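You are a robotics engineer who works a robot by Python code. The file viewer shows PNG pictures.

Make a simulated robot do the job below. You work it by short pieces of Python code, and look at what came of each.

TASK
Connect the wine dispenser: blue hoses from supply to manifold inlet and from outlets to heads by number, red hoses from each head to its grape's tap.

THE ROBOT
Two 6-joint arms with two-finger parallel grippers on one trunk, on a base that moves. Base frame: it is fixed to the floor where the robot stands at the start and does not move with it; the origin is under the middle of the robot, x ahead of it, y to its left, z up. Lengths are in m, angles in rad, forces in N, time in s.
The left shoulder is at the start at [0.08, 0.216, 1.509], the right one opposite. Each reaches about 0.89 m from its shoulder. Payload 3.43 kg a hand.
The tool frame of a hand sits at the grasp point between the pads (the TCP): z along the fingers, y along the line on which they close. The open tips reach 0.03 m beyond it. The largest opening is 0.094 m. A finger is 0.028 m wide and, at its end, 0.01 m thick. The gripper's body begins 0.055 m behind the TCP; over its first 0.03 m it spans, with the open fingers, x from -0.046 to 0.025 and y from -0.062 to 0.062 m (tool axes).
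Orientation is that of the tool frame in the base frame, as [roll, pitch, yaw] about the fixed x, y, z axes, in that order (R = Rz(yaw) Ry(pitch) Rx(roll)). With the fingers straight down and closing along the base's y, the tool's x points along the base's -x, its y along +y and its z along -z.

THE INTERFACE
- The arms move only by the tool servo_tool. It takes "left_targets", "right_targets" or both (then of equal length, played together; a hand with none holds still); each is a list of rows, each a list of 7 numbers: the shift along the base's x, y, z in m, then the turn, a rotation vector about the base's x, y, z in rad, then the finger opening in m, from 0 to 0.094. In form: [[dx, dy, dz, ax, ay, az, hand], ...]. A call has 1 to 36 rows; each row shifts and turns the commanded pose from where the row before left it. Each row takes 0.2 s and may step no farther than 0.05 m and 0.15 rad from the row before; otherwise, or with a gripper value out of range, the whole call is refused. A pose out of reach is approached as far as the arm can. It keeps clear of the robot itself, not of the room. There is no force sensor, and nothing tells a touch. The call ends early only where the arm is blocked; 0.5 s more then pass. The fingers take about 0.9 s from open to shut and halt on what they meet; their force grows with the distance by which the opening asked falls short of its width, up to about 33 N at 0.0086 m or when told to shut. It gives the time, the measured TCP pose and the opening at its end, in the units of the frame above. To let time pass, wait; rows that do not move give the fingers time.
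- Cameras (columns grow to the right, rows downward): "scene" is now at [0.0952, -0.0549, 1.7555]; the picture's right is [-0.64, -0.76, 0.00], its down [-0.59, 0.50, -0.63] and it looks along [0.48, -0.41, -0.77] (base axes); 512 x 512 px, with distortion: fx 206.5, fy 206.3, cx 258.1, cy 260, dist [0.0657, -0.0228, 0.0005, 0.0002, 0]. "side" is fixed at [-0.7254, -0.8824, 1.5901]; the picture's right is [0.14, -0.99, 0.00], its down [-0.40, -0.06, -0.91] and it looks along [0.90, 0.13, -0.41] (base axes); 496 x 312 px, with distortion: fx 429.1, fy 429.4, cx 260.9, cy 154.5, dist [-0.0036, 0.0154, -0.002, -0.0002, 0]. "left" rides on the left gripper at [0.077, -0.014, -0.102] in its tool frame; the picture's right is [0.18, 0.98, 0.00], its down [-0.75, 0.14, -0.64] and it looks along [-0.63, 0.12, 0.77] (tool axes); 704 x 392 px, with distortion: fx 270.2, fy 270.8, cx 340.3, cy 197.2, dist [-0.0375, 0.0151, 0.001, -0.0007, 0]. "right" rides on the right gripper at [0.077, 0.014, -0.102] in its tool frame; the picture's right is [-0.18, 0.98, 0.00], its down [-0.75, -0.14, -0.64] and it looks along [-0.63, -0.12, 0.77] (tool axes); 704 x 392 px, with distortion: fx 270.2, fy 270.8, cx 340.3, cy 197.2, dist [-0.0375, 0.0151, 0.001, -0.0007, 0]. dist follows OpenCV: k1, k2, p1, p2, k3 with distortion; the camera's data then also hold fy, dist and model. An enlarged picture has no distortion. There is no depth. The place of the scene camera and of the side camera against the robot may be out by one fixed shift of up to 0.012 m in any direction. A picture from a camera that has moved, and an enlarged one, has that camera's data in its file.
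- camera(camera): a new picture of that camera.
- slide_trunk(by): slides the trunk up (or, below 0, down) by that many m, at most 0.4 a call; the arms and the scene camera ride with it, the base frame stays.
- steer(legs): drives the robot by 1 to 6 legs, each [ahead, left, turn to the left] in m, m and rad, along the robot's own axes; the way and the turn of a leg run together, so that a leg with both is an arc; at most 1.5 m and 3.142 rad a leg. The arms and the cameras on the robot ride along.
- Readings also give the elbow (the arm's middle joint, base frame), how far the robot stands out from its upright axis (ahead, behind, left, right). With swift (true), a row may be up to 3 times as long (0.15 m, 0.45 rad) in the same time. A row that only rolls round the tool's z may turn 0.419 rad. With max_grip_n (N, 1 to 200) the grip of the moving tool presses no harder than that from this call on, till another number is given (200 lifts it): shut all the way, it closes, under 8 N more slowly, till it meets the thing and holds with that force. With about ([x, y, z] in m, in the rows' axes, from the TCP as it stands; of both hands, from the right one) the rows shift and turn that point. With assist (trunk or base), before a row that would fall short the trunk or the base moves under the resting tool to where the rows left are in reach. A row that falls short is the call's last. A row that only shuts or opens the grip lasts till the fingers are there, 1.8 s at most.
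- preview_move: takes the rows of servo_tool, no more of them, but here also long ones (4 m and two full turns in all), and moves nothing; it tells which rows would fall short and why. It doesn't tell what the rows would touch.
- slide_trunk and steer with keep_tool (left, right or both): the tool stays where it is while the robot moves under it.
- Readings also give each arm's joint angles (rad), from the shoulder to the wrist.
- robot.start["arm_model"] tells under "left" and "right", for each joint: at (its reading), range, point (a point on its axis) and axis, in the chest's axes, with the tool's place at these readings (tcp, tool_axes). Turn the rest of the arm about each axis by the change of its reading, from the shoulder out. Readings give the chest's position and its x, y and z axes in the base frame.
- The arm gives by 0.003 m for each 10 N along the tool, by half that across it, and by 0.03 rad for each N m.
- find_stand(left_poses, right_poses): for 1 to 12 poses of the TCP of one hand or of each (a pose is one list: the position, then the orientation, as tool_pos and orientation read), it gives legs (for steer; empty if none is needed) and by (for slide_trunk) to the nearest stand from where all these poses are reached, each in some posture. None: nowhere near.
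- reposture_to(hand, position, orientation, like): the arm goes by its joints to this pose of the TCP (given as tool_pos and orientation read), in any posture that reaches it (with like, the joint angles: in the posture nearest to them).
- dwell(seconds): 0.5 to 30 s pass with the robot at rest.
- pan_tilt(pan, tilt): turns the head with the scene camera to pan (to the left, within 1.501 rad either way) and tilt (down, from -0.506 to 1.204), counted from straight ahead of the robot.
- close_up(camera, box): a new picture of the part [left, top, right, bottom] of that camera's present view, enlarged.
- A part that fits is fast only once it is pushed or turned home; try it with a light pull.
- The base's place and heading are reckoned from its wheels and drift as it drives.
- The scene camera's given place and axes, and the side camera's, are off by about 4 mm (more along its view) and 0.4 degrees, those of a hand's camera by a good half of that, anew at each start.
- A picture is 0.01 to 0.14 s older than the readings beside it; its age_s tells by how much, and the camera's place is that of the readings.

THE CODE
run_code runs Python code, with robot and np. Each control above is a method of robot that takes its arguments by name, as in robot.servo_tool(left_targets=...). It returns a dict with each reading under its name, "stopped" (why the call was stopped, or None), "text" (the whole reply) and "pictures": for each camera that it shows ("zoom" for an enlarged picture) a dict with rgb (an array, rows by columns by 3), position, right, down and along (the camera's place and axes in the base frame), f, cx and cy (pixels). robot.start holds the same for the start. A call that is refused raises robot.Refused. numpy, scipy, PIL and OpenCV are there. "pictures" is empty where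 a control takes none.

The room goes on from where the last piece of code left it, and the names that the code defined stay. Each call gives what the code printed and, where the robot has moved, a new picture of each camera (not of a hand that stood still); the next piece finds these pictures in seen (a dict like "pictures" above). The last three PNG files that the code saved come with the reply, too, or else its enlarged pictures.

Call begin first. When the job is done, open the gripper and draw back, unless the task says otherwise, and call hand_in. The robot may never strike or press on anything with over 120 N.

Request:
begin()

```text
The code runs in /workdir/runs/start0.
clock: 0.0
left_tool_pos: [0.6259, -0.122, 1.2689]
left_orientation: [-3.141, 0.002, -3.141]
left_gripper_width: 0.0943
left_joint angles: [-0.553, 1.089, 0.0, 0.918, 0.0, -2.007, 0.553]
left_elbow: [0.3697, 0.0375, 1.3712]
right_tool_pos: [0.3364, -0.3937, 0.9993]
right_orientation: [-3.141, 0.0, -3.14]
right_gripper_width: 0.0941
right_joint angles: [0.609, -0.108, 0.0, 1.986, 0.0, -1.878, -0.609]
right_elbow: [0.0781, -0.211, 1.1435]
trunk travel left (down, up): [-0.84, 0.0]
robot x, y, heading: [-0.0014, -0.0034, 0.003]
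stands out: [0.68, 0.332, 0.312, 0.456]
chest position: [0.0009, -0.0006, 1.509]
chest axes: [[1.0, 0.0, -0.0002], [0.0, 1.0, 0.0001], [0.0002, -0.0001, 1.0]]
head pan, tilt: [-0.702, 0.885]
at 0 s; pictures: scene, right, left, side
```

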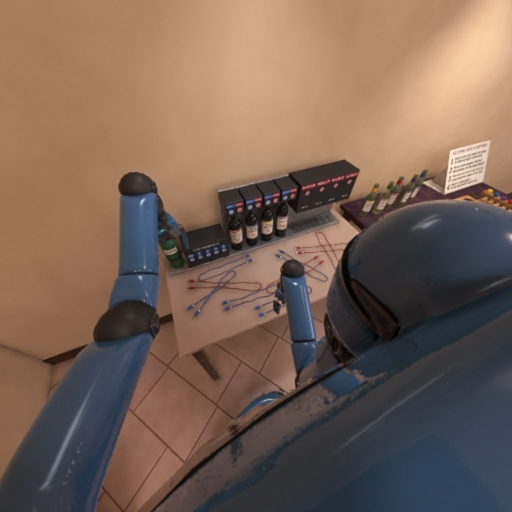

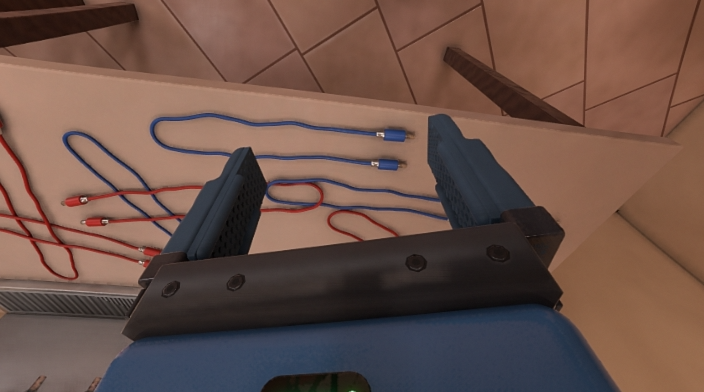

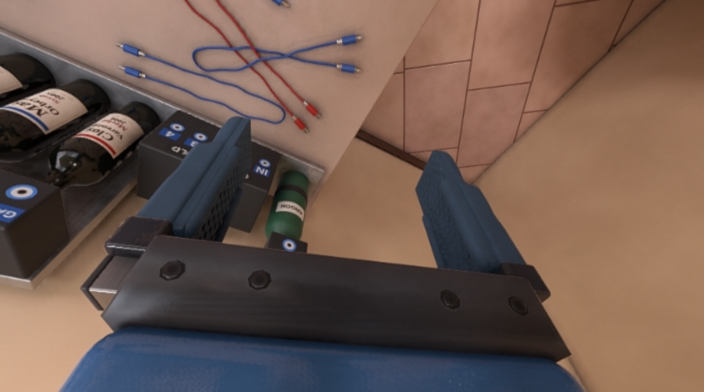

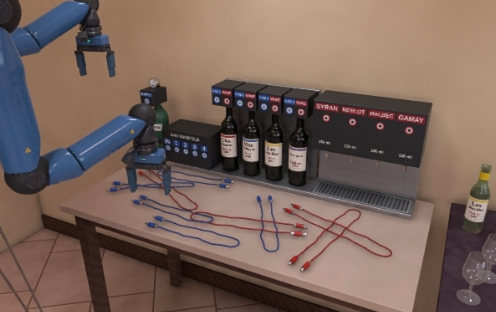

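```python
import json
print({k:(v if k not in('pictures',) else list(v)) for k,v in robot.start.items() if k!='text'})
from PIL import Image
def save(p,name):
    Image.fromarray(p['rgb']).save(name)
r=robot.close_up(camera='side',box=[130,70,290,190]);save(r['pictures']['zoom'],'a.png')
print({k:v for k,v in r['pictures']['zoom'].items() if k!='rgb'}, r['pictures']['zoom']['rgb'].shape)
r=robot.close_up(camera='side',box=[280,70,440,190]);save(r['pictures']['zoom'],'b.png')
r=robot.close_up(camera='scene',box=[150,150,370,330]);save(r['pictures']['zoom'],'c.png')
```

```text
{'stopped': None, 'clock': 0.0, 'left_tool_pos': [0.6259, -0.122, 1.2689], 'left_orientation': [-3.141, 0.002, -3.141], 'left_gripper_width': 0.0943, 'left_joint angles': [-0.553, 1.089, 0.0, 0.918, 0.0, -2.007, 0.553], 'left_elbow': [0.3697, 0.0375, 1.3712], 'right_tool_pos': [0.3364, -0.3937, 0.9993], 'right_orientation': [-3.141, 0.0, -3.14], 'right_gripper_width': 0.0941, 'right_joint angles': [0.609, -0.108, 0.0, 1.986, 0.0, -1.878, -0.609], 'right_elbow': [0.0781, -0.211, 1.1435], 'trunk travel left (down, up)': [-0.84, 0.0], 'robot x, y, heading': [-0.0014, -0.0034, 0.003], 'stands out': [0.68, 0.332, 0.312, 0.456], 'chest position': [0.0009, -0.0006, 1.509], 'chest axes': [[1.0, 0.0, -0.0002], [0.0, 1.0, 0.0001], [0.0002, -0.0001, 1.0]], 'head pan, tilt': [-0.702, 0.885], 'pictures': ['scene', 'right', 'left', 'side'], 'arm_model': {'left': {'at': [-0.55309, 1.08891, 0.0, 0.91892, 0.00035, -2.00713, 0.55362], 'range': [[-1.8675, 1.8675], [-1.15192, 2.16421], [0.0, 0.0], [0.03491, 2.56563], [-2.86234, 2.86234], [-2.00713, 2.00713], [-3.00197, 3.00197]], 'point': [[0.0796, 0.2158, 0.1021], [0.0797, 0.2158, 0.0002], [0.1616, 0.1652, -0.0502], [0.3675, 0.038, -0.1349], [0.4592, -0.0186, -0.1254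], [0.6257, -0.1213, -0.034], [0.6257, -0.1214, -0.104]], 'axis': [[-0.0002, 0.0001, 1.0], [-0.5254, -0.8509, 0.0], [0.0, 0.0, 0.0], [-0.5254, -0.8509, 0.0], [-0.7708, 0.476, -0.4234], [-0.5255, -0.8508, 0.0002], [-0.0007, 0.0007, 1.0]], 'slides': [False, False, False, False, False, False, False], 'tcp': [0.6258, -0.1215, -0.239], 'tool_axes': [[-1.0, -0.0003, -0.0007], [-0.0003, 1.0, -0.0007], [0.0007, -0.0007, -1.0]]}, 'right': {'at': [0.60982, -0.10838, 0.0, 1.98584, 0.00017, -1.87745, -0.60895], 'range': [[-1.8675, 1.8675], [-1.15192, 2.16421], [0.0, 0.0], [0.03491, 2.56563], [-2.86234, 2.86234], [-2.00713, 2.00713], [-3.00197, 3.00197]], 'point': [[0.0796, -0.2154, 0.1021], [0.0797, -0.2155, 0.0003], [0.07, -0.2087, -0.1078], [0.0778, -0.2141, -0.3641], [0.1663, -0.276, -0.3686], [0.3351, -0.3939, -0.3034], [0.3351, -0.3939, -0.3734]], 'axis': [[0.0002, -0.0001, -1.0], [-0.5727, -0.8198, 0.0], [0.0, 0.0, 0.0], [-0.5727, -0.8198, 0.0], [0.7814, -0.5459, 0.3022], [-0.5726, -0.8198, -0.0002], [0.0004, 0.0, -1.0]], 'slides': [False, False, False, False, False, False, False], 'tcp': [0.3352, -0.3939, -0.5084], 'tool_axes': [[-1.0, 0.0007, -0.0004], [0.0007, 1.0, 0.0], [0.0004, 0.0, -1.0]]}}}
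{'position': array([-0.7254, -0.8824,  1.5901]), 'right': array([ 0.1407, -0.9901,  0.    ]), 'down': array([-0.4038, -0.0574, -0.913 ]), 'along': array([ 0.904 ,  0.1284, -0.4079]), 'f': 1115.1, 'cx': 380.2, 'cy': 219.0, 'age_s': 0.023} (312, 496, 3)
at 0 s; pictures: a.png, b.png, c.png
```

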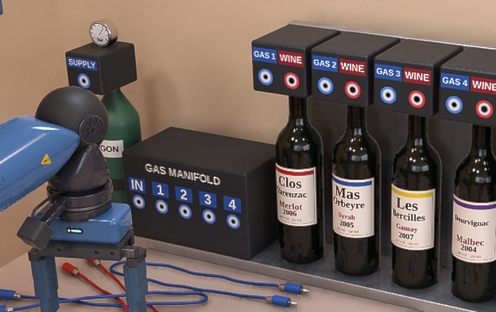

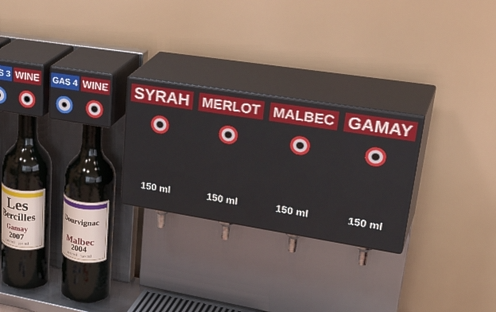

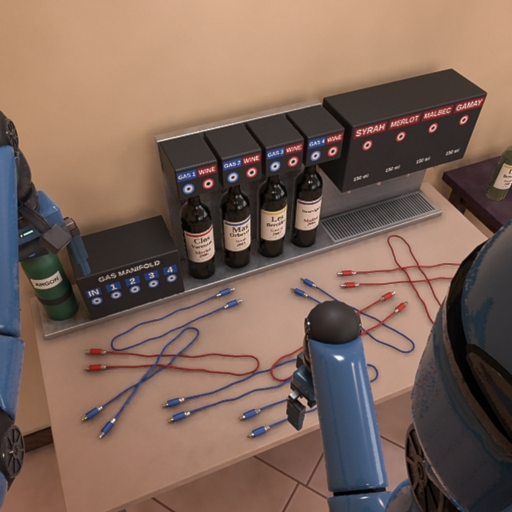

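```python
r=robot.close_up(camera='scene',box=[425,130,505,210]);save(r['pictures']['zoom'],'a.png')
r=robot.close_up(camera='side',box=[90,150,270,270]);save(r['pictures']['zoom'],'b.png')
r=robot.close_up(camera='side',box=[230,170,410,290]);save(r['pictures']['zoom'],'c.png')
print(robot.start['pictures']['scene'].keys())
for k,p in robot.start['pictures'].items(): print(k,{a:b for a,b in p.items() if a!='rgb'})
```

```text
dict_keys(['position', 'right', 'down', 'along', 'f', 'cx', 'cy', 'fy', 'dist', 'model', 'age_s', 'rgb'])
scene {'position': array([ 0.0952, -0.0549,  1.7555]), 'right': array([-6.449e-01, -7.642e-01,  1.000e-04]), 'down': array([-0.5913,  0.4989, -0.6336]), 'along': array([ 0.4842, -0.4087, -0.7737]), 'f': 206.5, 'cx': 258.1, 'cy': 260.0, 'fy': 206.3, 'dist': array([ 0.0657, -0.0228,  0.0005,  0.0002,  0.    ]), 'model': 'radial', 'age_s': 0.032}
right {'position': array([ 0.2585, -0.3778,  1.1014]), 'right': array([1.847e-01, 9.828e-01, 3.000e-04]), 'down': array([ 0.7534, -0.1417,  0.642 ]), 'along': array([ 0.631 , -0.1183, -0.7667]), 'f': 270.2, 'cx': 340.3, 'cy': 197.2, 'fy': 270.8, 'dist': array([-0.0375,  0.0151,  0.001 , -0.0007,  0.    ]), 'model': 'radial', 'age_s': 0.038}
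left {'position': array([ 0.5495, -0.1368,  1.3702]), 'right': array([-0.1839,  0.983 , -0.0012]), 'down': array([0.7536, 0.1418, 0.6418]), 'along': array([ 0.631 ,  0.1171, -0.7668]), 'f': 270.2, 'cx': 340.3, 'cy': 197.2, 'fy': 270.8, 'dist': array([-0.0375,  0.0151,  0.001 , -0.0007,  0.    ]), 'model': 'radial', 'age_s': 0.028}
side {'position': array([-0.7254, -0.8824,  1.5901]), 'right': array([ 0.1407, -0.9901,  0.    ]), 'down': array([-0.4038, -0.0574, -0.913 ]), 'along': array([ 0.904 ,  0.1284, -0.4079]), 'f': 429.1, 'cx': 260.9, 'cy': 154.5, 'fy': 429.4, 'dist': array([-0.0036,  0.0154, -0.002 , -0.0002,  0.    ]), 'model': 'radial', 'age_s': 0.023}
at 0 s; pictures: a.png, b.png, c.png
```

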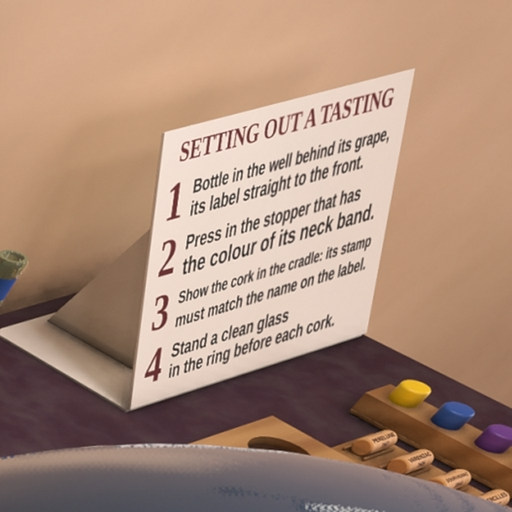

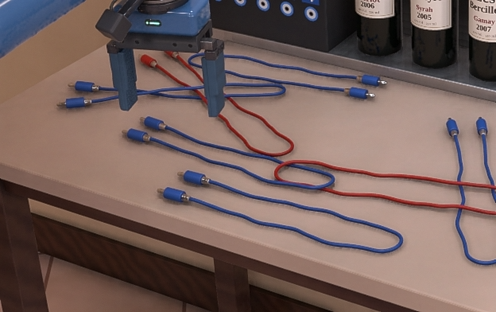

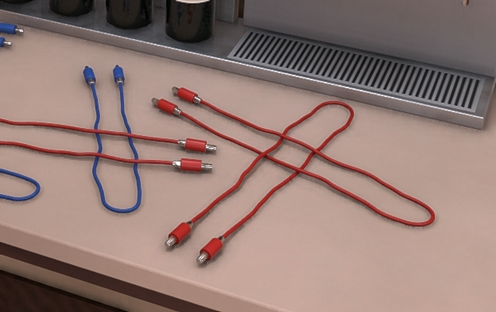

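```python
import cv2, time
from scipy.spatial.transform import Rotation as Rot
np.set_printoptions(precision=4,suppress=True,linewidth=160)
def Kd(p):
    K=np.array([[p['f'],0,p['cx']],[0,p.get('fy',p['f']),p['cy']],[0,0,1.]])
    d=np.array(p.get('dist',np.zeros(5)),float)
    return K,d
def Rc(p):
    R=np.array([p['right'],p['down'],p['along']],float).T
    u,s,vt=np.linalg.svd(R); return u@vt
def ray(p,uv):
    K,d=Kd(p)
    n=cv2.undistortPointsIter(np.array([[uv]],float),K,d,None,None,(3,50,1e-9))[0,0]
    v=Rc(p)@np.array([n[0],n[1],1.]); return np.array(p['position'],float),v/np.linalg.norm(v)
def proj(p,X):
    K,d=Kd(p); X=np.atleast_2d(np.array(X,float))
    Xc=(X-p['position'])@Rc(p)
    uv,_=cv2.projectPoints(Xc,np.zeros(3),np.zeros(3),K,d); return uv[:,0].squeeze()
def onz(p,uv,z):
    o,v=ray(p,uv); return o+v*(z-o[2])/v[2]
def onplane(p,uv,P,n):
    o,v=ray(p,uv); return o+v*np.dot(np.array(P)-o,n)/np.dot(v,n)
def tri(obs):
    A=np.zeros((3,3));b=np.zeros(3);rs=[]
    for p,uv in obs:
        o,v=ray(p,uv);M=np.eye(3)-np.outer(v,v);A+=M;b+=M@o;rs.append((o,M))
    X=np.linalg.solve(A,b)
    return X,[round(float(np.linalg.norm(M@(X-o))),4) for o,M in rs]
sa=robot.close_up(camera='side',box=[130,70,290,190])['pictures']['zoom']
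sb=robot.close_up(camera='side',box=[280,70,440,190])['pictures']['zoom']
sc=robot.close_up(camera='scene',box=[150,150,370,330])['pictures']['zoom']
for n,(a,u,c) in {'IN':(sa,(137,201),(97,300)),'m4':(sa,(233,221),(172,278)),'g1':(sa,(265,77),(188,189)),'w1':(sa,(291,81),(208,185)),'g4':(sb,(64,104),(315,156)),'syr':(sb,(160,124),(367,145)),'gam':(sb,(375,157),(464,120))}.items():
    print(n,tri([(a,u),(sc,c)]))
S=robot.start['pictures']
print(tri([(S['side'],(60,207)),(S['scene'],(180,356))]))
print(tri([(S['side'],(60,207)),(S['right'],(682,144))]))
print(tri([(S['side'],(225,186)),(sc,(232,303))]))
```

```text
IN (array([ 0.8893, -0.2488,  0.8686]), [0.0001, 0.0001])
m4 (array([ 0.8359, -0.4247,  0.8667]), [0.0008, 0.0008])
g1 (array([ 0.82  , -0.4913,  1.1109]), [0.0003, 0.0003])
w1 (array([ 0.8054, -0.533 ,  1.1102]), [0.0012, 0.0012])
g4 (array([ 0.7303, -0.7774,  1.1121]), [0.0003, 0.0003])
syr (array([ 0.6898, -0.9085,  1.1045]), [0.0012, 0.0012])
gam (array([ 0.6055, -1.1701,  1.1052]), [0.0027, 0.0027])
(array([0.516 , 0.0393, 0.7711]), [0.0006, 0.0006])
(array([0.5116, 0.0377, 0.7795]), [0.0056, 0.0056])
(array([ 0.7357, -0.5298,  0.7834]), [0.0026, 0.0026])
at 0 s; pictures: 008_zoom.png, 009_zoom.png, 010_zoom.png
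```

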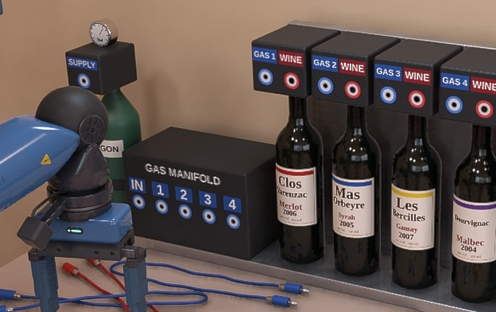

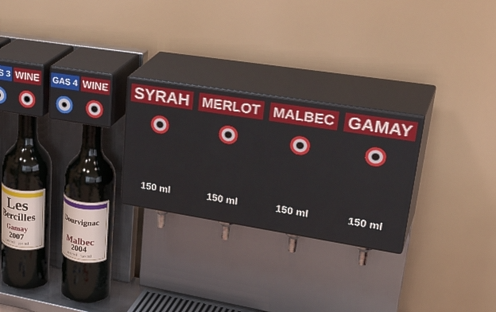

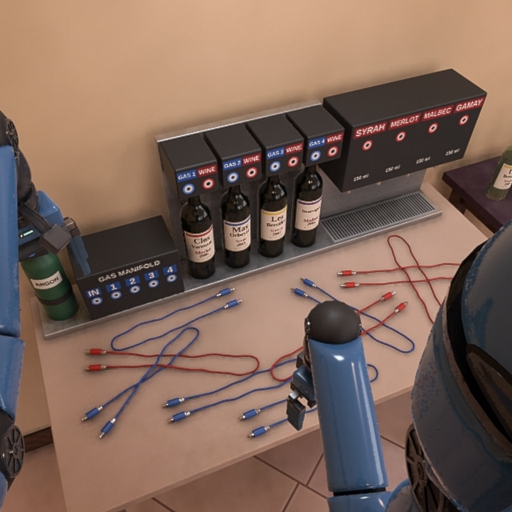

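```python
ST={'r':dict(robot.start)}
def upd(r):
    for k,v in r.items():
        if k not in('pictures',): ST['r'][k]=v
    if r.get('stopped'): print('STOPPED:',r['stopped'])
    return r
def pose(h):
    r=ST['r']; return np.array(r[h+'_tool_pos'],float),Rot.from_euler('xyz',r[h+'_orientation']).as_matrix()
def width(h): return ST['r'][h+'_gripper_width']
GR={'left':0.094,'right':0.094}
AM=robot.start['arm_model']
def fk_chest(h,q):
    m=AM[h];T=np.eye(4);pts=[]
    for i in range(7):
        a=np.array(m['axis'][i],float);p=np.array(m['point'][i],float)
        pts.append(T[:3,:3]@p+T[:3,3])
        if np.linalg.norm(a)<.5: continue
        R=Rot.from_rotvec(a/np.linalg.norm(a)*(q[i]-m['at'][i])).as_matrix()
        Ti=np.eye(4);Ti[:3,:3]=R;Ti[:3,3]=p-R@p;T=T@Ti
    Rt=np.array(m['tool_axes'],float).T
    return T[:3,:3]@np.array(m['tcp'])+T[:3,3],T[:3,:3]@Rt,pts
def chest():
    return np.array(ST['r']['chest position'],float),np.array(ST['r']['chest axes'],float).T
from scipy.optimize import least_squares
def ik(h,P,R,q0=None,ch=None):
    c,Rch=ch if ch is not None else chest()
    Pc=Rch.T@(P-c);Rc_=Rch.T@R
    q0=np.array(ST['r'][h+'_joint angles'] if q0 is None else q0,float)
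    idx=[0,1,3,4,5,6];rg=np.array(AM[h]['range'])[idx]
    def f(x):
        q=np.zeros(7);q[idx]=x;p,r,_=fk_chest(h,q)
        return np.r_[p-Pc,0.2*Rot.from_matrix(r@Rc_.T).as_rotvec()]
    s=least_squares(f,np.clip(q0[idx],rg[:,0]+1e-4,rg[:,1]-1e-4),bounds=(rg[:,0],rg[:,1]),max_nfev=40)
    q=np.zeros(7);q[idx]=s.x
    return q,float(np.linalg.norm(s.fun))
TH=-0.299
def Rz(a): return Rot.from_euler('z',a).as_matrix()
def toolR(yaw,lean=0.,roll=0.):
    # tool -x points along heading yaw; fingers lean forward by lean; roll about that heading
    R0=np.diag([-1.,1,-1])
    return Rz(yaw)@Rot.from_euler('x',roll).as_matrix()@Rot.from_euler('y',-lean).as_matrix()@R0
def W(u,v,z): return Rz(TH)@np.array([u,v,z],float)
def U(X): return Rz(-TH)@np.array(X,float)
def rows_for(P0,R0,wps,g,step=0.04,astep=0.13):
    rows=[]
    for wp in wps:
        P,R=wp[0],wp[1]
        st=wp[2] if len(wp)>2 else step
        if R is None:R=R0
        d=np.array(P)-P0;rv=Rot.from_matrix(R@R0.T).as_rotvec()
        n=int(max(1,np.ceil(np.linalg.norm(d)/st),np.ceil(np.linalg.norm(rv)/astep)))
        rows+=[list(map(float,np.r_[d/n,rv/n,g]))]*n
        P0,R0=np.array(P),R
    return rows
def go(h,wps,g=None,step=0.04,astep=0.13,verbose=True,**kw):
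    if g is not None: GR[h]=g
    P0,R0=pose(h);rows=rows_for(P0,R0,wps,GR[h],step,astep)
    for i in range(0,len(rows),36):
        r=upd(robot.servo_tool(**{h+'_targets':rows[i:i+36]},**kw))
        if r.get('stopped'): break
    P,R=pose(h);Rt=wps[-1][1] if wps[-1][1] is not None else R0
    if verbose: print(h,'at',U(P),'err',(U(P-wps[-1][0])*1000).round(1),'ang',Rot.from_matrix(R@Rt.T).as_rotvec().round(3),'w',width(h),'q',ST['r'][h+'_joint angles'])
    return r
def grip(h,g,**kw):
    GR[h]=g; r=upd(robot.servo_tool(**{h+'_targets':[[0,0,0,0,0,0,g]]},**kw)); return r
def cam(c): 
    r=robot.camera(camera=c); return r['pictures'][c]
def zoom(c,box): return robot.close_up(camera=c,box=[int(b) for b in box])['pictures']['zoom']
for h in('left','right'):
    p,r,_=fk_chest(h,ST['r'][h+'_joint angles']);c,Rch=chest();print(c+Rch@p,pose(h)[0])
print(toolR(0,0.3))
for n,(a,u,c) in {'mtopL':(sa,(124,151),(77,271)),'mtopR':(sa,(246,175),(177,256)),'h1topL':(sa,(251,41),(174,172)),'tapTL':(sb,(127,82),(346,124))}.items():
    X,e=tri([(a,u),(sc,c)]);print(n,U(X),e)
for n,(a,u) in {'sup':(sa,(84,80)),'suptop':(sa,(84,54)),'IN':(sa,(137,201)),'mtop':(sa,(185,163)),'h1top':(sa,(280,46)),'taptop':(sb,(270,97))}.items():
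    print(n,U(onplane(a,u,W(0.923,0,0),W(1,0,0))))
print(U(tri([(sa,(84,80)),(S['left'],(289,245))])[0]))
```

```text
[ 0.6267 -0.1219  1.2696] [ 0.6259 -0.122   1.2689]
[ 0.3362 -0.3943  1.0007] [ 0.3364 -0.3937  0.9993]
[[-0.9553  0.      0.2955]
 [ 0.      1.      0.    ]
 [-0.2955  0.     -0.9553]]
mtopL [0.9377 0.0459 0.9534] [0.007, 0.007]
mtopR [ 0.9238 -0.1829  0.9435] [0.0076, 0.0076]
h1topL [ 0.9304 -0.2045  1.1606] [0.0018, 0.0018]
tapTL [ 0.9481 -0.6116  1.1535] [0.0058, 0.0058]
sup [0.923  0.1066 1.0645]
suptop [0.923  0.1007 1.108 ]
IN [0.923  0.0242 0.8686]
mtop [ 0.923  -0.0774  0.9524]
h1top [ 0.923  -0.2588  1.1628]
taptop [ 0.923  -0.8047  1.1609]
[0.9408 0.1233 1.0563]
at 0 s; pictures: none, as the robot has not moved
```

```python
ch=(np.array([0,0,1.509]),np.eye(3))
for lean in(0,0.26,0.5):
    print('lean',lean)
    xs=np.arange(0.25,0.9,0.05)
    print('     ',' '.join('%5.2f'%x for x in xs))
    for z in(1.25,1.2,1.13,1.05,0.97,0.89,0.80):
        s=''
        for x in xs:
            q,e=ik('right',np.array([x,-0.216,z]),toolR(0,lean),q0=[0,0.3,0,1.4,0,-1.7,0],ch=ch)
            s+=' %5.2f'%q[5] if e<1e-3 else '   -  '
        print('%.2f'%z,s)
```

```text
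lean 0
       0.25  0.30  0.35  0.40  0.45  0.50  0.55  0.60  0.65  0.70  0.75  0.80  0.85
1.25    -     -     -     -     -     -     -     -     -     -   -1.80   -     -  
1.20    -     -     -     -     -     -     -     -     -   -1.95 -1.67   -     -  
1.13    -     -     -     -     -     -     -     -   -1.94 -1.78   -     -     -  
1.05  -1.95 -2.01   -     -     -   -1.98 -1.92 -1.84 -1.72 -1.51   -     -     -  
0.97  -1.68 -1.74 -1.77 -1.78 -1.77 -1.74 -1.68 -1.59 -1.44   -     -     -     -  
0.89  -1.44 -1.49 -1.52 -1.53 -1.52 -1.48 -1.41 -1.27   -     -     -     -     -  
0.80  -1.18 -1.21 -1.23 -1.23 -1.20 -1.12   -     -     -     -     -     -     -  
lean 0.26
       0.25  0.30  0.35  0.40  0.45  0.50  0.55  0.60  0.65  0.70  0.75  0.80  0.85
1.25    -     -     -     -     -     -     -     -     -   -1.95 -1.79 -1.55   -  
1.20    -     -     -     -     -     -     -     -   -1.96 -1.84 -1.69 -1.42   -  
1.13    -     -     -     -     -   -1.99 -1.94 -1.87 -1.78 -1.67 -1.51   -     -  
1.05  -1.56 -1.66 -1.72 -1.75 -1.75 -1.74 -1.70 -1.64 -1.56 -1.45 -1.24   -     -  
0.97  -1.31 -1.40 -1.45 -1.49 -1.50 -1.49 -1.46 -1.40 -1.31 -1.16   -     -     -  
0.89  -1.09 -1.16 -1.21 -1.24 -1.25 -1.24 -1.20 -1.13 -0.98   -     -     -     -  
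0.80  -0.84 -0.89 -0.93 -0.95 -0.94 -0.91 -0.83   -     -     -     -     -     -  
lean 0.5
       0.25  0.30  0.35  0.40  0.45  0.50  0.55  0.60  0.65  0.70  0.75  0.80  0.85
1.25    -     -     -     -     -     -     -   -1.98 -1.89 -1.78 -1.66 -1.50 -1.23
1.20    -     -     -     -   -2.00 -1.96 -1.91 -1.84 -1.76 -1.66 -1.55 -1.39 -1.00
1.13    -     -     -   -1.71 -1.73 -1.72 -1.69 -1.64 -1.57 -1.48 -1.37 -1.20   -  
1.05  -1.15 -1.27 -1.36 -1.42 -1.45 -1.46 -1.44 -1.40 -1.34 -1.26 -1.13 -0.85   -  
0.97  -0.93 -1.03 -1.11 -1.16 -1.19 -1.20 -1.19 -1.16 -1.10 -1.00 -0.80   -     -  
0.89  -0.72 -0.80 -0.87 -0.92 -0.94 -0.95 -0.93 -0.89 -0.80 -0.57   -     -     -  
0.80  -0.48 -0.55 -0.60 -0.63 -0.64 -0.63 -0.58 -0.44   -     -     -     -     -
at 0 s; pictures: none, as the robot has not moved
```

```python
go('right',[(np.array([0.36,-0.42,1.10]),toolR(0,0.55))])
go('left',[(np.array([0.62,0.1,1.2]),toolR(0,0.55)),(np.array([0.36,0.42,1.10]),toolR(0,0.55))])
print(ST['r']['stands out'])
def base(): 
    x,y,h=ST['r']['robot x, y, heading'];return np.array([x,y,0.]),h
def drive(u,v,hd=None,**kw):
    b,h=base(); hd=TH if hd is None else hd
    d=Rz(-h)@(W(u,v,0)-b)
    legs=[]
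    if abs(hd-h)>0.02:
        legs.append([0,0,float(hd-h)]); d=Rz(-hd)@(W(u,v,0)-b)
    legs.append([float(d[0]),float(d[1]),0])
    r=upd(robot.steer(legs=legs,**kw)); b,h=base(); print('base',U(b),h,ST['r']['stands out']); return r
drive(0.08,-0.40)
upd(robot.pan_tilt(pan=0,tilt=0.9));
```

```text
right at [ 0.4676 -0.2967  1.1024] err [-0.2 -1.4  2.4] ang [-0.003  0.002 -0.003] w 0.0941 q [0.873, -0.166, 0.0, 2.279, 0.415, -1.723, -0.728]
left at [0.6328 0.0732 1.2673] err [ 412.5 -434.3  167.3] ang [ 0.001  0.537 -0.001] w 0.0943 q [-0.548, 1.072, 0.0, 0.949, -0.007, -2.011, 0.545]
[0.679, 0.332, 0.312, 0.483]
base [ 0.072  -0.3953  0.    ] -0.309 [0.678, 0.346, 0.366, 0.482]
at 8 s; pictures: scene, right, left, side
```

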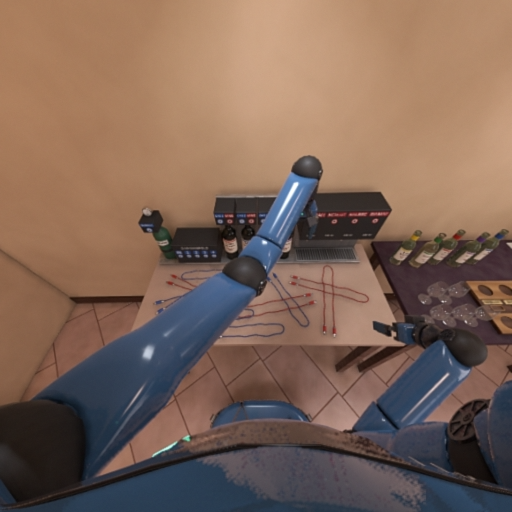

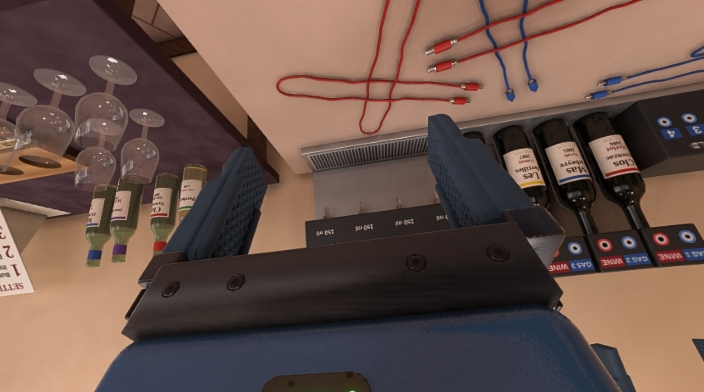

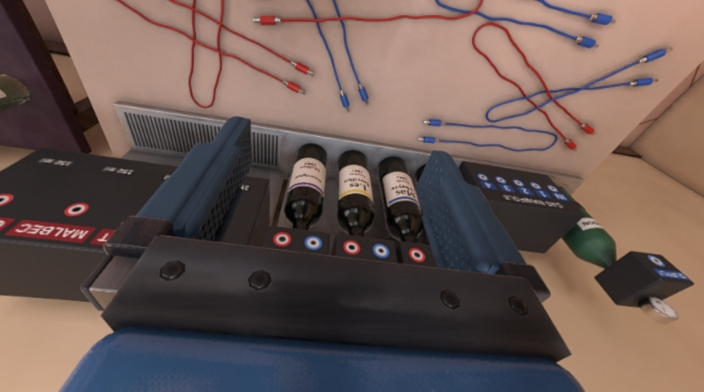

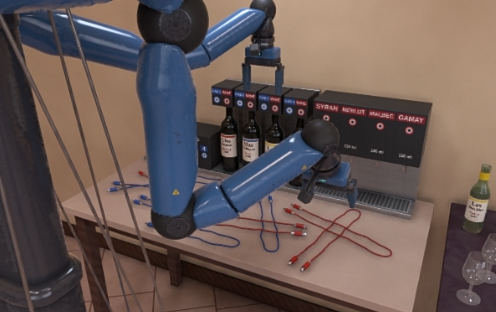

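```python
class Short(Exception): pass
def B(x,y,z):
    b,h=base(); return b+Rz(h)@np.array([x,y,z],float)
def checkpath(h,wps,step=0.04,astep=0.13,ch=None,start=None,show=False):
    P,R=pose(h) if start is None else start[:2]; q=np.array(ST['r'][h+'_joint angles']) if start is None else start[2]
    rows=rows_for(P,R,wps,0,step,astep);worst=0;qs=[]
    for r in rows:
        P=P+np.array(r[:3]);R=Rot.from_rotvec(r[3:6]).as_matrix()@R
        q2,e=ik(h,P,R,q,ch); worst=max(worst,e); q=q2;qs.append(q)
        if show: print(U(P),q,round(e,4))
    return worst,np.array(qs)
def go(h,wps,g=None,step=0.04,astep=0.13,verbose=True,check=True,tol=0.008,**kw):
    if check:
        w,qs=checkpath(h,wps,0.05,0.15)
        if w>0.002: raise Short('path not reachable %.4f'%w)
    if g is not None: GR[h]=g
    P0,R0=pose(h);rows=rows_for(P0,R0,wps,GR[h],step,astep)
    for i in range(0,len(rows),36):
        r=upd(robot.servo_tool(**{h+'_targets':rows[i:i+36]},**kw))
        if r.get('stopped'): break
    P,R=pose(h);Rt=R0
    for w in wps:
        if w[1] is not None: Rt=w[1]
    if verbose: print(h,'at',U(P),'err',(U(P-wps[-1][0])*1000).round(1),'ang',Rot.from_matrix(R@Rt.T).as_rotvec().round(3),'w',width(h),'q',ST['r'][h+'_joint angles'])
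    if np.linalg.norm(P-wps[-1][0])>tol or r.get('stopped'): print(r['text']);raise Short('fell short')
    return r
P,R=pose('left')
go('left',[(P+np.array([0,0,-0.01]),toolR(TH,0.5)),(B(0.58,0.1,1.18),toolR(TH,0.55)),(B(0.45,0.3,1.12),None),(B(0.32,0.5,1.10),None)])
print(ST['r']['stands out'])
```

```text
left at [0.3968 0.1018 1.099 ] err [-0.2  0.6 -1. ] ang [-0.002 -0.002 -0.   ] w 0.0943 q [1.152, -0.049, 0.0, 2.15, 0.511, -1.815, -0.935]
[0.387, 0.346, 0.564, 0.483]
at 13 s; pictures: scene, left, side
```

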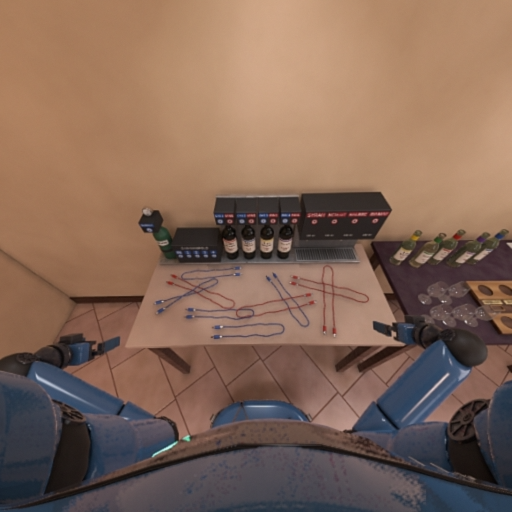

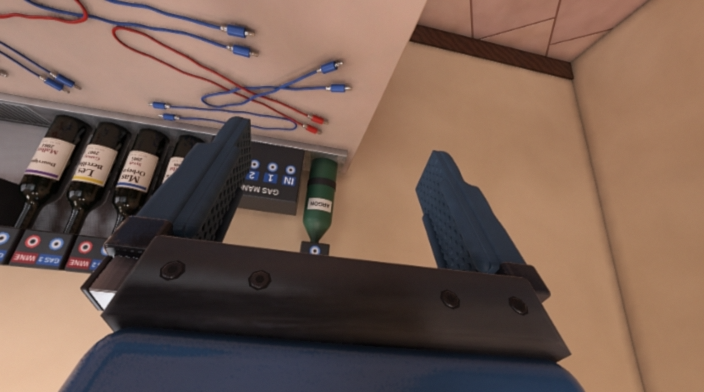

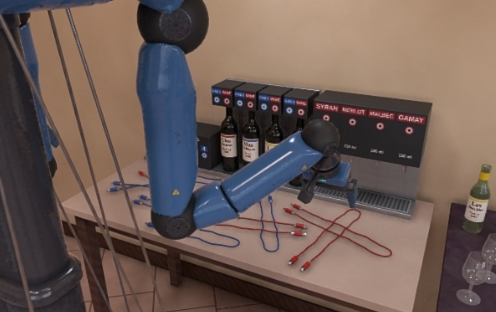

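```python
ZT=0.772
def topmap(pics,u0,u1,v0,v1,z,res=0.001,grid=0.05,name=None):
    us=np.arange(u1,u0,-res);vs=np.arange(v1,v0,-res)
    UU,VV=np.meshgrid(us,vs,indexing='ij')
    X=np.stack([UU,VV,np.full_like(UU,z)],-1).reshape(-1,3)@Rz(TH).T
    out=np.zeros(UU.shape+(3,),np.uint8);best=np.full(UU.shape,-1.)
    for p in pics:
        K,d=Kd(p);Xc=(X-p['position'])@Rc(p)
        x=Xc[:,0]/Xc[:,2];y=Xc[:,1]/Xc[:,2];r2=x*x+y*y
        k=1+d[0]*r2+d[1]*r2*r2
        xd=x*k+2*d[2]*x*y+d[3]*(r2+2*x*x);yd=y*k+d[2]*(r2+2*y*y)+2*d[3]*x*y
        mx=(K[0,0]*xd+K[0,2]).reshape(UU.shape).astype(np.float32);my=(K[1,1]*yd+K[1,2]).reshape(UU.shape).astype(np.float32)
        H,Wd=p['rgb'].shape[:2]
        sc_=np.minimum(np.minimum(mx,Wd-1-mx),np.minimum(my,H-1-my));sc_[(Xc[:,2]<=0).reshape(UU.shape)]=-1
        im=cv2.remap(p['rgb'],mx,my,cv2.INTER_CUBIC)
        m=(sc_>best)&(sc_>=0);out[m]=im[m];best[m]=sc_[m]
    raw=out.copy()
    if grid:
        for u in np.arange(np.ceil(u0/grid)*grid,u1,grid):
            y=int(round((u1-u)/res));cv2.putText(out,'%.2f'%u,(0,y+4),0,0.4,(0,0,0),1)
            for v in np.arange(np.ceil(v0/grid)*grid,v1,grid):
                x=int(round((v1-v)/res));cv2.drawMarker(out,(x,y),(0,110,0),cv2.MARKER_CROSS,5,1)
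        for v in np.arange(np.ceil(v0/grid)*grid,v1,grid):
            x=int(round((v1-v)/res));cv2.putText(out,'%.2f'%v,(x-18,out.shape[0]-4),0,0.35,(0,0,0),1)
    if name: Image.fromarray(out).save(name)
    return raw
def survey(name='map.png',u0=0.44,u1=0.96,v0=-1.05,v1=0.22,res=0.001,size=110):
    p=cam('scene')
    uv=proj(p,[W(u,v,ZT) for u in(u0,u1) for v in(v0,(v0+v1)/2,v1)])
    lo=np.clip(uv.min(0)-4,0,512);hi=np.clip(uv.max(0)+4,0,512)
    nx=int(np.ceil((hi[0]-lo[0]-10)/(size-10)));ny=int(np.ceil((hi[1]-lo[1]-10)/(size-10)))
    pics=[]
    for x in np.linspace(lo[0],max(lo[0],hi[0]-size),nx):
        for y in np.linspace(lo[1],max(lo[1],hi[1]-size),ny):
            x=min(x,512-size);y=min(y,512-size)
            pics.append(zoom('scene',[x,y,x+size,y+size]))
    return topmap(pics,u0,u1,v0,v1,ZT+0.005,res=res,name=name),pics
m0,pics0=survey()
```

```text
at 13 s; pictures: map.png
```

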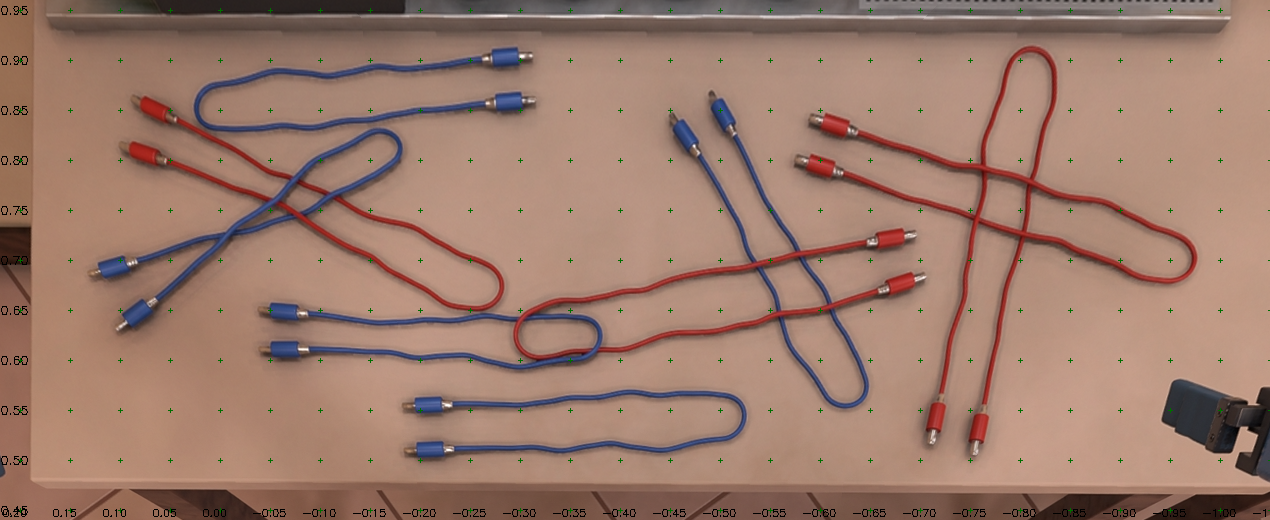

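```python
p=cam('scene')
for z in(0.2,0.3,0.4): print(U(onz(p,(260,402),z)))
drive(0.19,-0.40)
P,R=pose('left')
go('left',[(W(0.56,-0.1,1.05),toolR(TH,0.4)),(W(0.58,-0.2,0.88),toolR(TH,0.1))])
pl=cam('left')
uv=proj(pl,W(0.533,-0.21,0.78));print(uv)
z=zoom('left',[uv[0]-100,uv[1]-56,uv[0]+100,uv[1]+56]);save(z,'a.png')
```

```text
[ 0.3102 -0.4102  0.2   ]
[ 0.3023 -0.4093  0.3   ]
[ 0.2945 -0.4085  0.4   ]
base [ 0.1889 -0.4007  0.    ] -0.313 [0.385, 0.383, 0.564, 0.483]
left at [0.5324 0.0096 1.0753] err [-47.6 209.6 195.3] ang [-0.111 -0.37   0.001] w 0.0943 q [0.89, -0.232, 0.0, 2.272, 0.368, -1.703, -0.761]
clock: 16.3
left_tool_pos: [0.5116, -0.1476, 1.0753]
left_orientation: [3.139, 0.486, 2.843]
left_gripper_width: 0.0943
left_joint angles: [0.89, -0.232, 0.0, 2.272, 0.368, -1.703, -0.761]
left_elbow: [0.1706, -0.2822, 1.1475]
left hand out of reach, approached as far as the arm can: row 3 (row 3: the arm would meet the robot's body; short by 0.014 m and 0.017 rad)
right_tool_pos: [0.2765, -0.9497, 1.1018]
right_orientation: [-3.14, 0.548, 2.825]
right_gripper_width: 0.0941
right_joint angles: [0.873, -0.166, 0.0, 2.278, 0.414, -1.723, -0.726]
right_elbow: [0.0649, -0.6471, 1.1439]
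left joints allow a turn about the tool's z of: [2.094, -3.665]
trunk travel left (down, up): [-0.84, 0.0]
robot x, y, heading: [0.0628, -0.4387, -0.313]
stands out: [0.387, 0.383, 0.476, 0.483]
chest position: [0.0643, -0.4374, 1.508]
chest axes: [[0.9507, -0.3101, -0.0003], [0.3101, 0.9507, 0.0], [0.0002, -0.0001, 1.0]]
head pan, tilt: [0.002, 0.901]
Traceback (most recent call last):
  File "code9", line 6, in <module>
    go('left',[(W(0.56,-0.1,1.05),toolR(TH,0.4)),(W(0.58,-0.2,0.88),toolR(TH,0.1))])
    ~~^^^^^^^^^^^^^^^^^^^^^^^^^^^^^^^^^^^^^^^^^^^^^^^^^^^^^^^^^^^^^^^^^^^^^^^^^^^^^^
  File "code7", line 26, in go
    if np.linalg.norm(P-wps[-1][0])>tol or r.get('stopped'): print(r['text']);raise Short('fell short')
                                                                              ^^^^^^^^^^^^^^^^^^^^^^^^^
Short: fell short
at 16 s; pictures: scene, right, left, side
```

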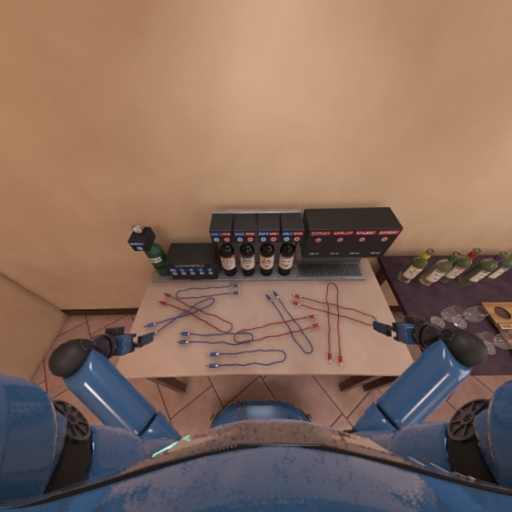

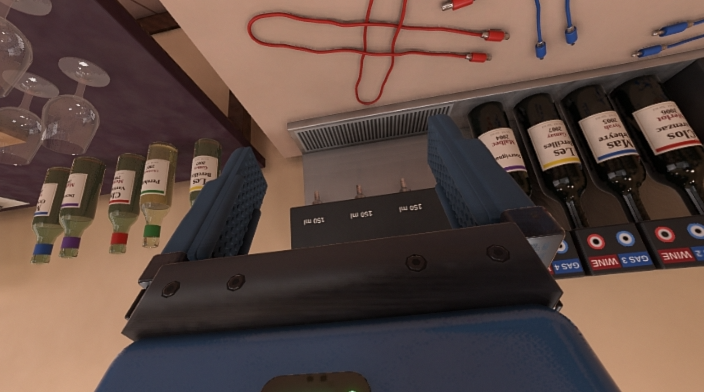

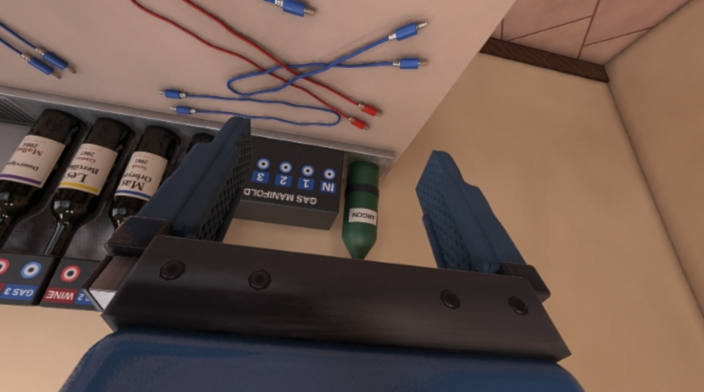

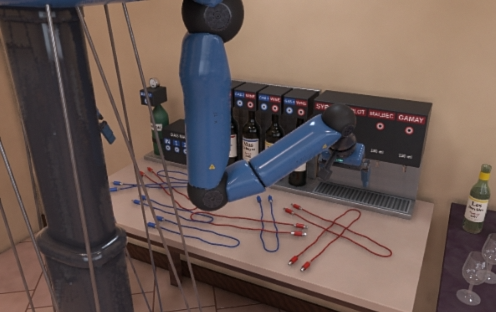

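```python
P,R=pose('left')
rows=rows_for(P,R,[(W(0.62,-0.0,0.98),toolR(TH,0.3)),(W(0.58,-0.2,0.88),toolR(TH,0.1))],0.094)
t=time.time();r=robot.preview_move(left_targets=rows);print(r,time.time()-t)
rows=rows_for(P,R,[(W(0.56,-0.1,1.05),toolR(TH,0.4))],0.094)
r=robot.preview_move(left_targets=rows);print(r)
```

```text
{'stopped': None, 'text': 'every row is in reach', 'every row is in reach': '', 'pictures': {}} 0.11683058738708496
{'stopped': None, 'text': "left hand would fall short: row 1, 2, 3 (row 1: the arm would meet the robot's body; short by 0.038 m and 0.035 rad; another posture of the arm reaches the last pose; with assist the robot looks for a place from which the rows are in reach)", 'left hand would fall short': "row 1, 2, 3 (row 1: the arm would meet the robot's body; short by 0.038 m and 0.035 rad; another posture of the arm reaches the last pose; with assist the robot looks for a place from which the rows are in reach)", 'pictures': {}}
at 16 s; pictures: scene, side
```

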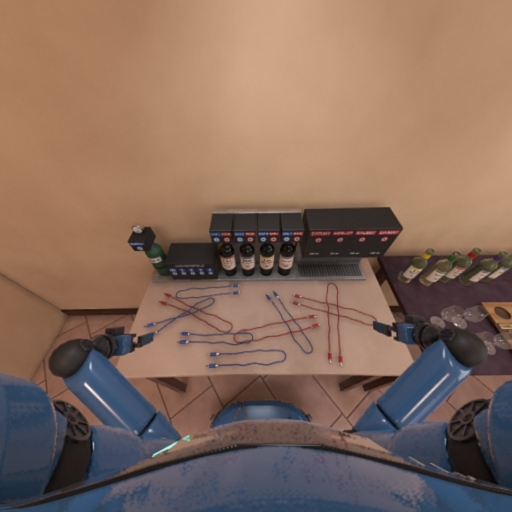

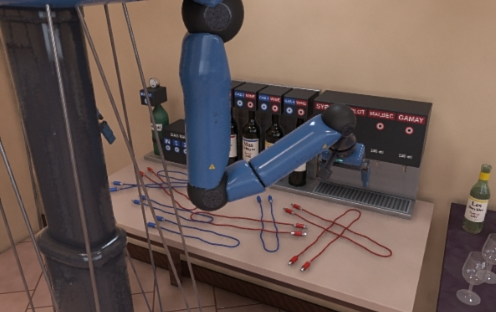

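```python
def prev(h,wps):
    P,R=pose(h);rows=rows_for(P,R,wps,GR[h],1.0,1.0)
    r=robot.preview_move(**{h+'_targets':rows})
    return None if 'every row is in reach' in r['text'] else r['text']
def go(h,wps,g=None,step=0.04,astep=0.13,verbose=True,check=True,tol=0.008,**kw):
    if check:
        t=prev(h,wps)
        if t: raise Short(t)
    if g is not None: GR[h]=g
    P0,R0=pose(h);rows=rows_for(P0,R0,wps,GR[h],step,astep)
    for i in range(0,len(rows),36):
        r=upd(robot.servo_tool(**{h+'_targets':rows[i:i+36]},**kw))
        if r.get('stopped') or 'out of reach' in r['text']: break
    P,R=pose(h);Rt=R0
    for w in wps:
        if w[1] is not None: Rt=w[1]
    if verbose: print(h,'at',U(P),'err',(U(P-wps[-1][0])*1000).round(1),'ang',Rot.from_matrix(R@Rt.T).as_rotvec().round(3),'w',width(h),'q',ST['r'][h+'_joint angles'])
    if np.linalg.norm(P-wps[-1][0])>tol or r.get('stopped'): print(r['text']);raise Short('fell short')
    return r
def zoomat(c,X,wpx=117,p=None):
    p=p or cam(c);uv=proj(p,X);H,Wd=p['rgb'].shape[:2];hp=wpx*H/Wd
    x=np.clip(uv[0]-wpx/2,0,Wd-wpx);y=np.clip(uv[1]-hp/2,0,H-hp)
    z=zoom(c,[round(x),round(y),round(x)+wpx,round(y)+round(hp)]);return z
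go('left',[(W(0.62,-0.0,0.98),toolR(TH,0.3)),(W(0.58,-0.2,0.87),toolR(TH,0.0))])
z1=zoomat('left',W(0.533,-0.21,0.78),160);save(z1,'a.png')
print({k:v for k,v in z1.items() if k!='rgb'})
```

```text
left at [ 0.5842 -0.1991  0.8743] err [4.2 0.9 4.3] ang [-0.003  0.002  0.   ] w 0.0943 q [-0.028, -0.11, 0.0, 1.592, 0.003, -1.482, 0.045]
{'position': array([ 0.4216, -0.3524,  0.9748]), 'right': array([ 0.1133,  0.9935, -0.0021]), 'down': array([ 0.7625, -0.0856,  0.6414]), 'along': array([ 0.637 , -0.0742, -0.7673]), 'f': 1144.2, 'cx': 365.6, 'cy': 850.5, 'age_s': 0.031}
at 19 s; pictures: scene, left, side, a.png
```

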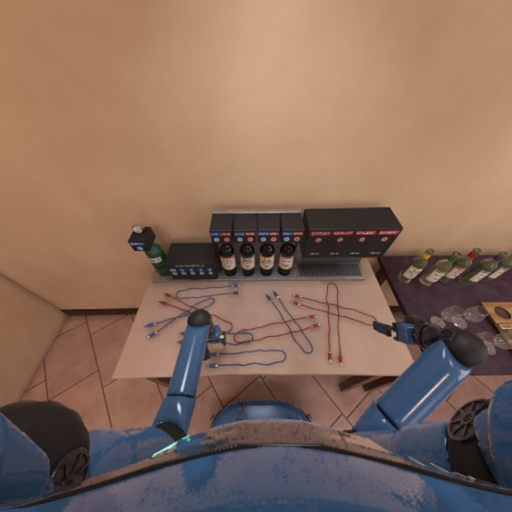

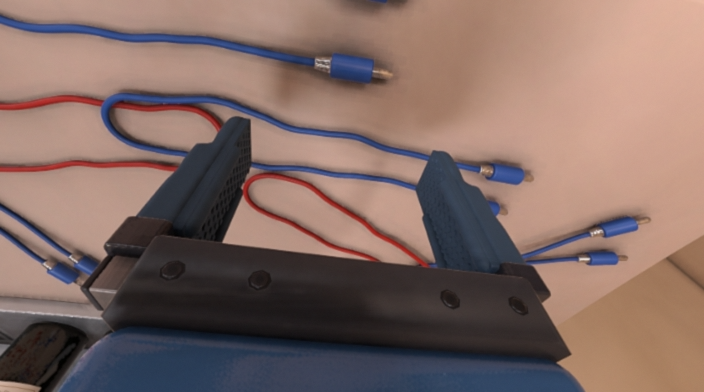

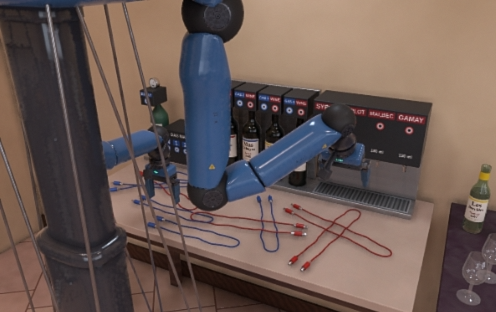

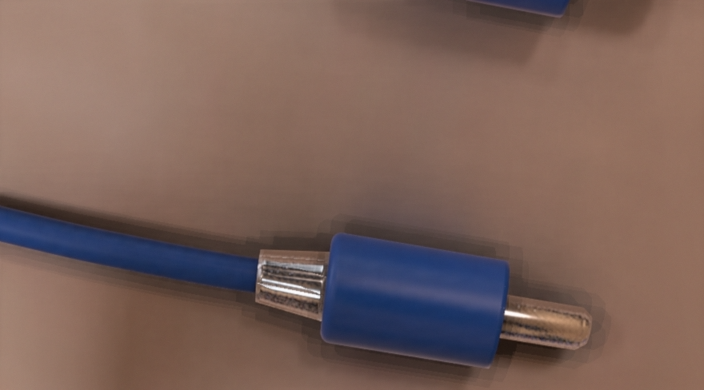

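```python
go('left',[(W(0.66,-0.1,0.90),toolR(TH,0.1))])
z1=zoomat('left',W(0.765,-0.08,0.78),160);save(z1,'a.png')
go('left',[(W(0.80,-0.07,0.90),toolR(TH,0.4))],g=0.094)
p=cam('left');save(p,'b.png')
z1=zoomat('left',W(0.923,-0.07,0.868),117);save(z1,'c.png')
```

```text
left at [ 0.6594 -0.0985  0.8991] err [-0.6  1.5 -0.9] ang [ 0.001  0.007 -0.001] w 0.0943 q [0.248, 0.059, 0.0, 1.482, 0.023, -1.45, -0.234]
left at [ 0.7969 -0.0717  0.8982] err [-3.1 -1.7 -1.8] ang [ 0.002 -0.005  0.001] w 0.0943 q [0.267, 0.318, 0.0, 1.087, 0.113, -1.014, -0.291]
at 22 s; pictures: scene, left, side, a.png, b.png, c.png
```

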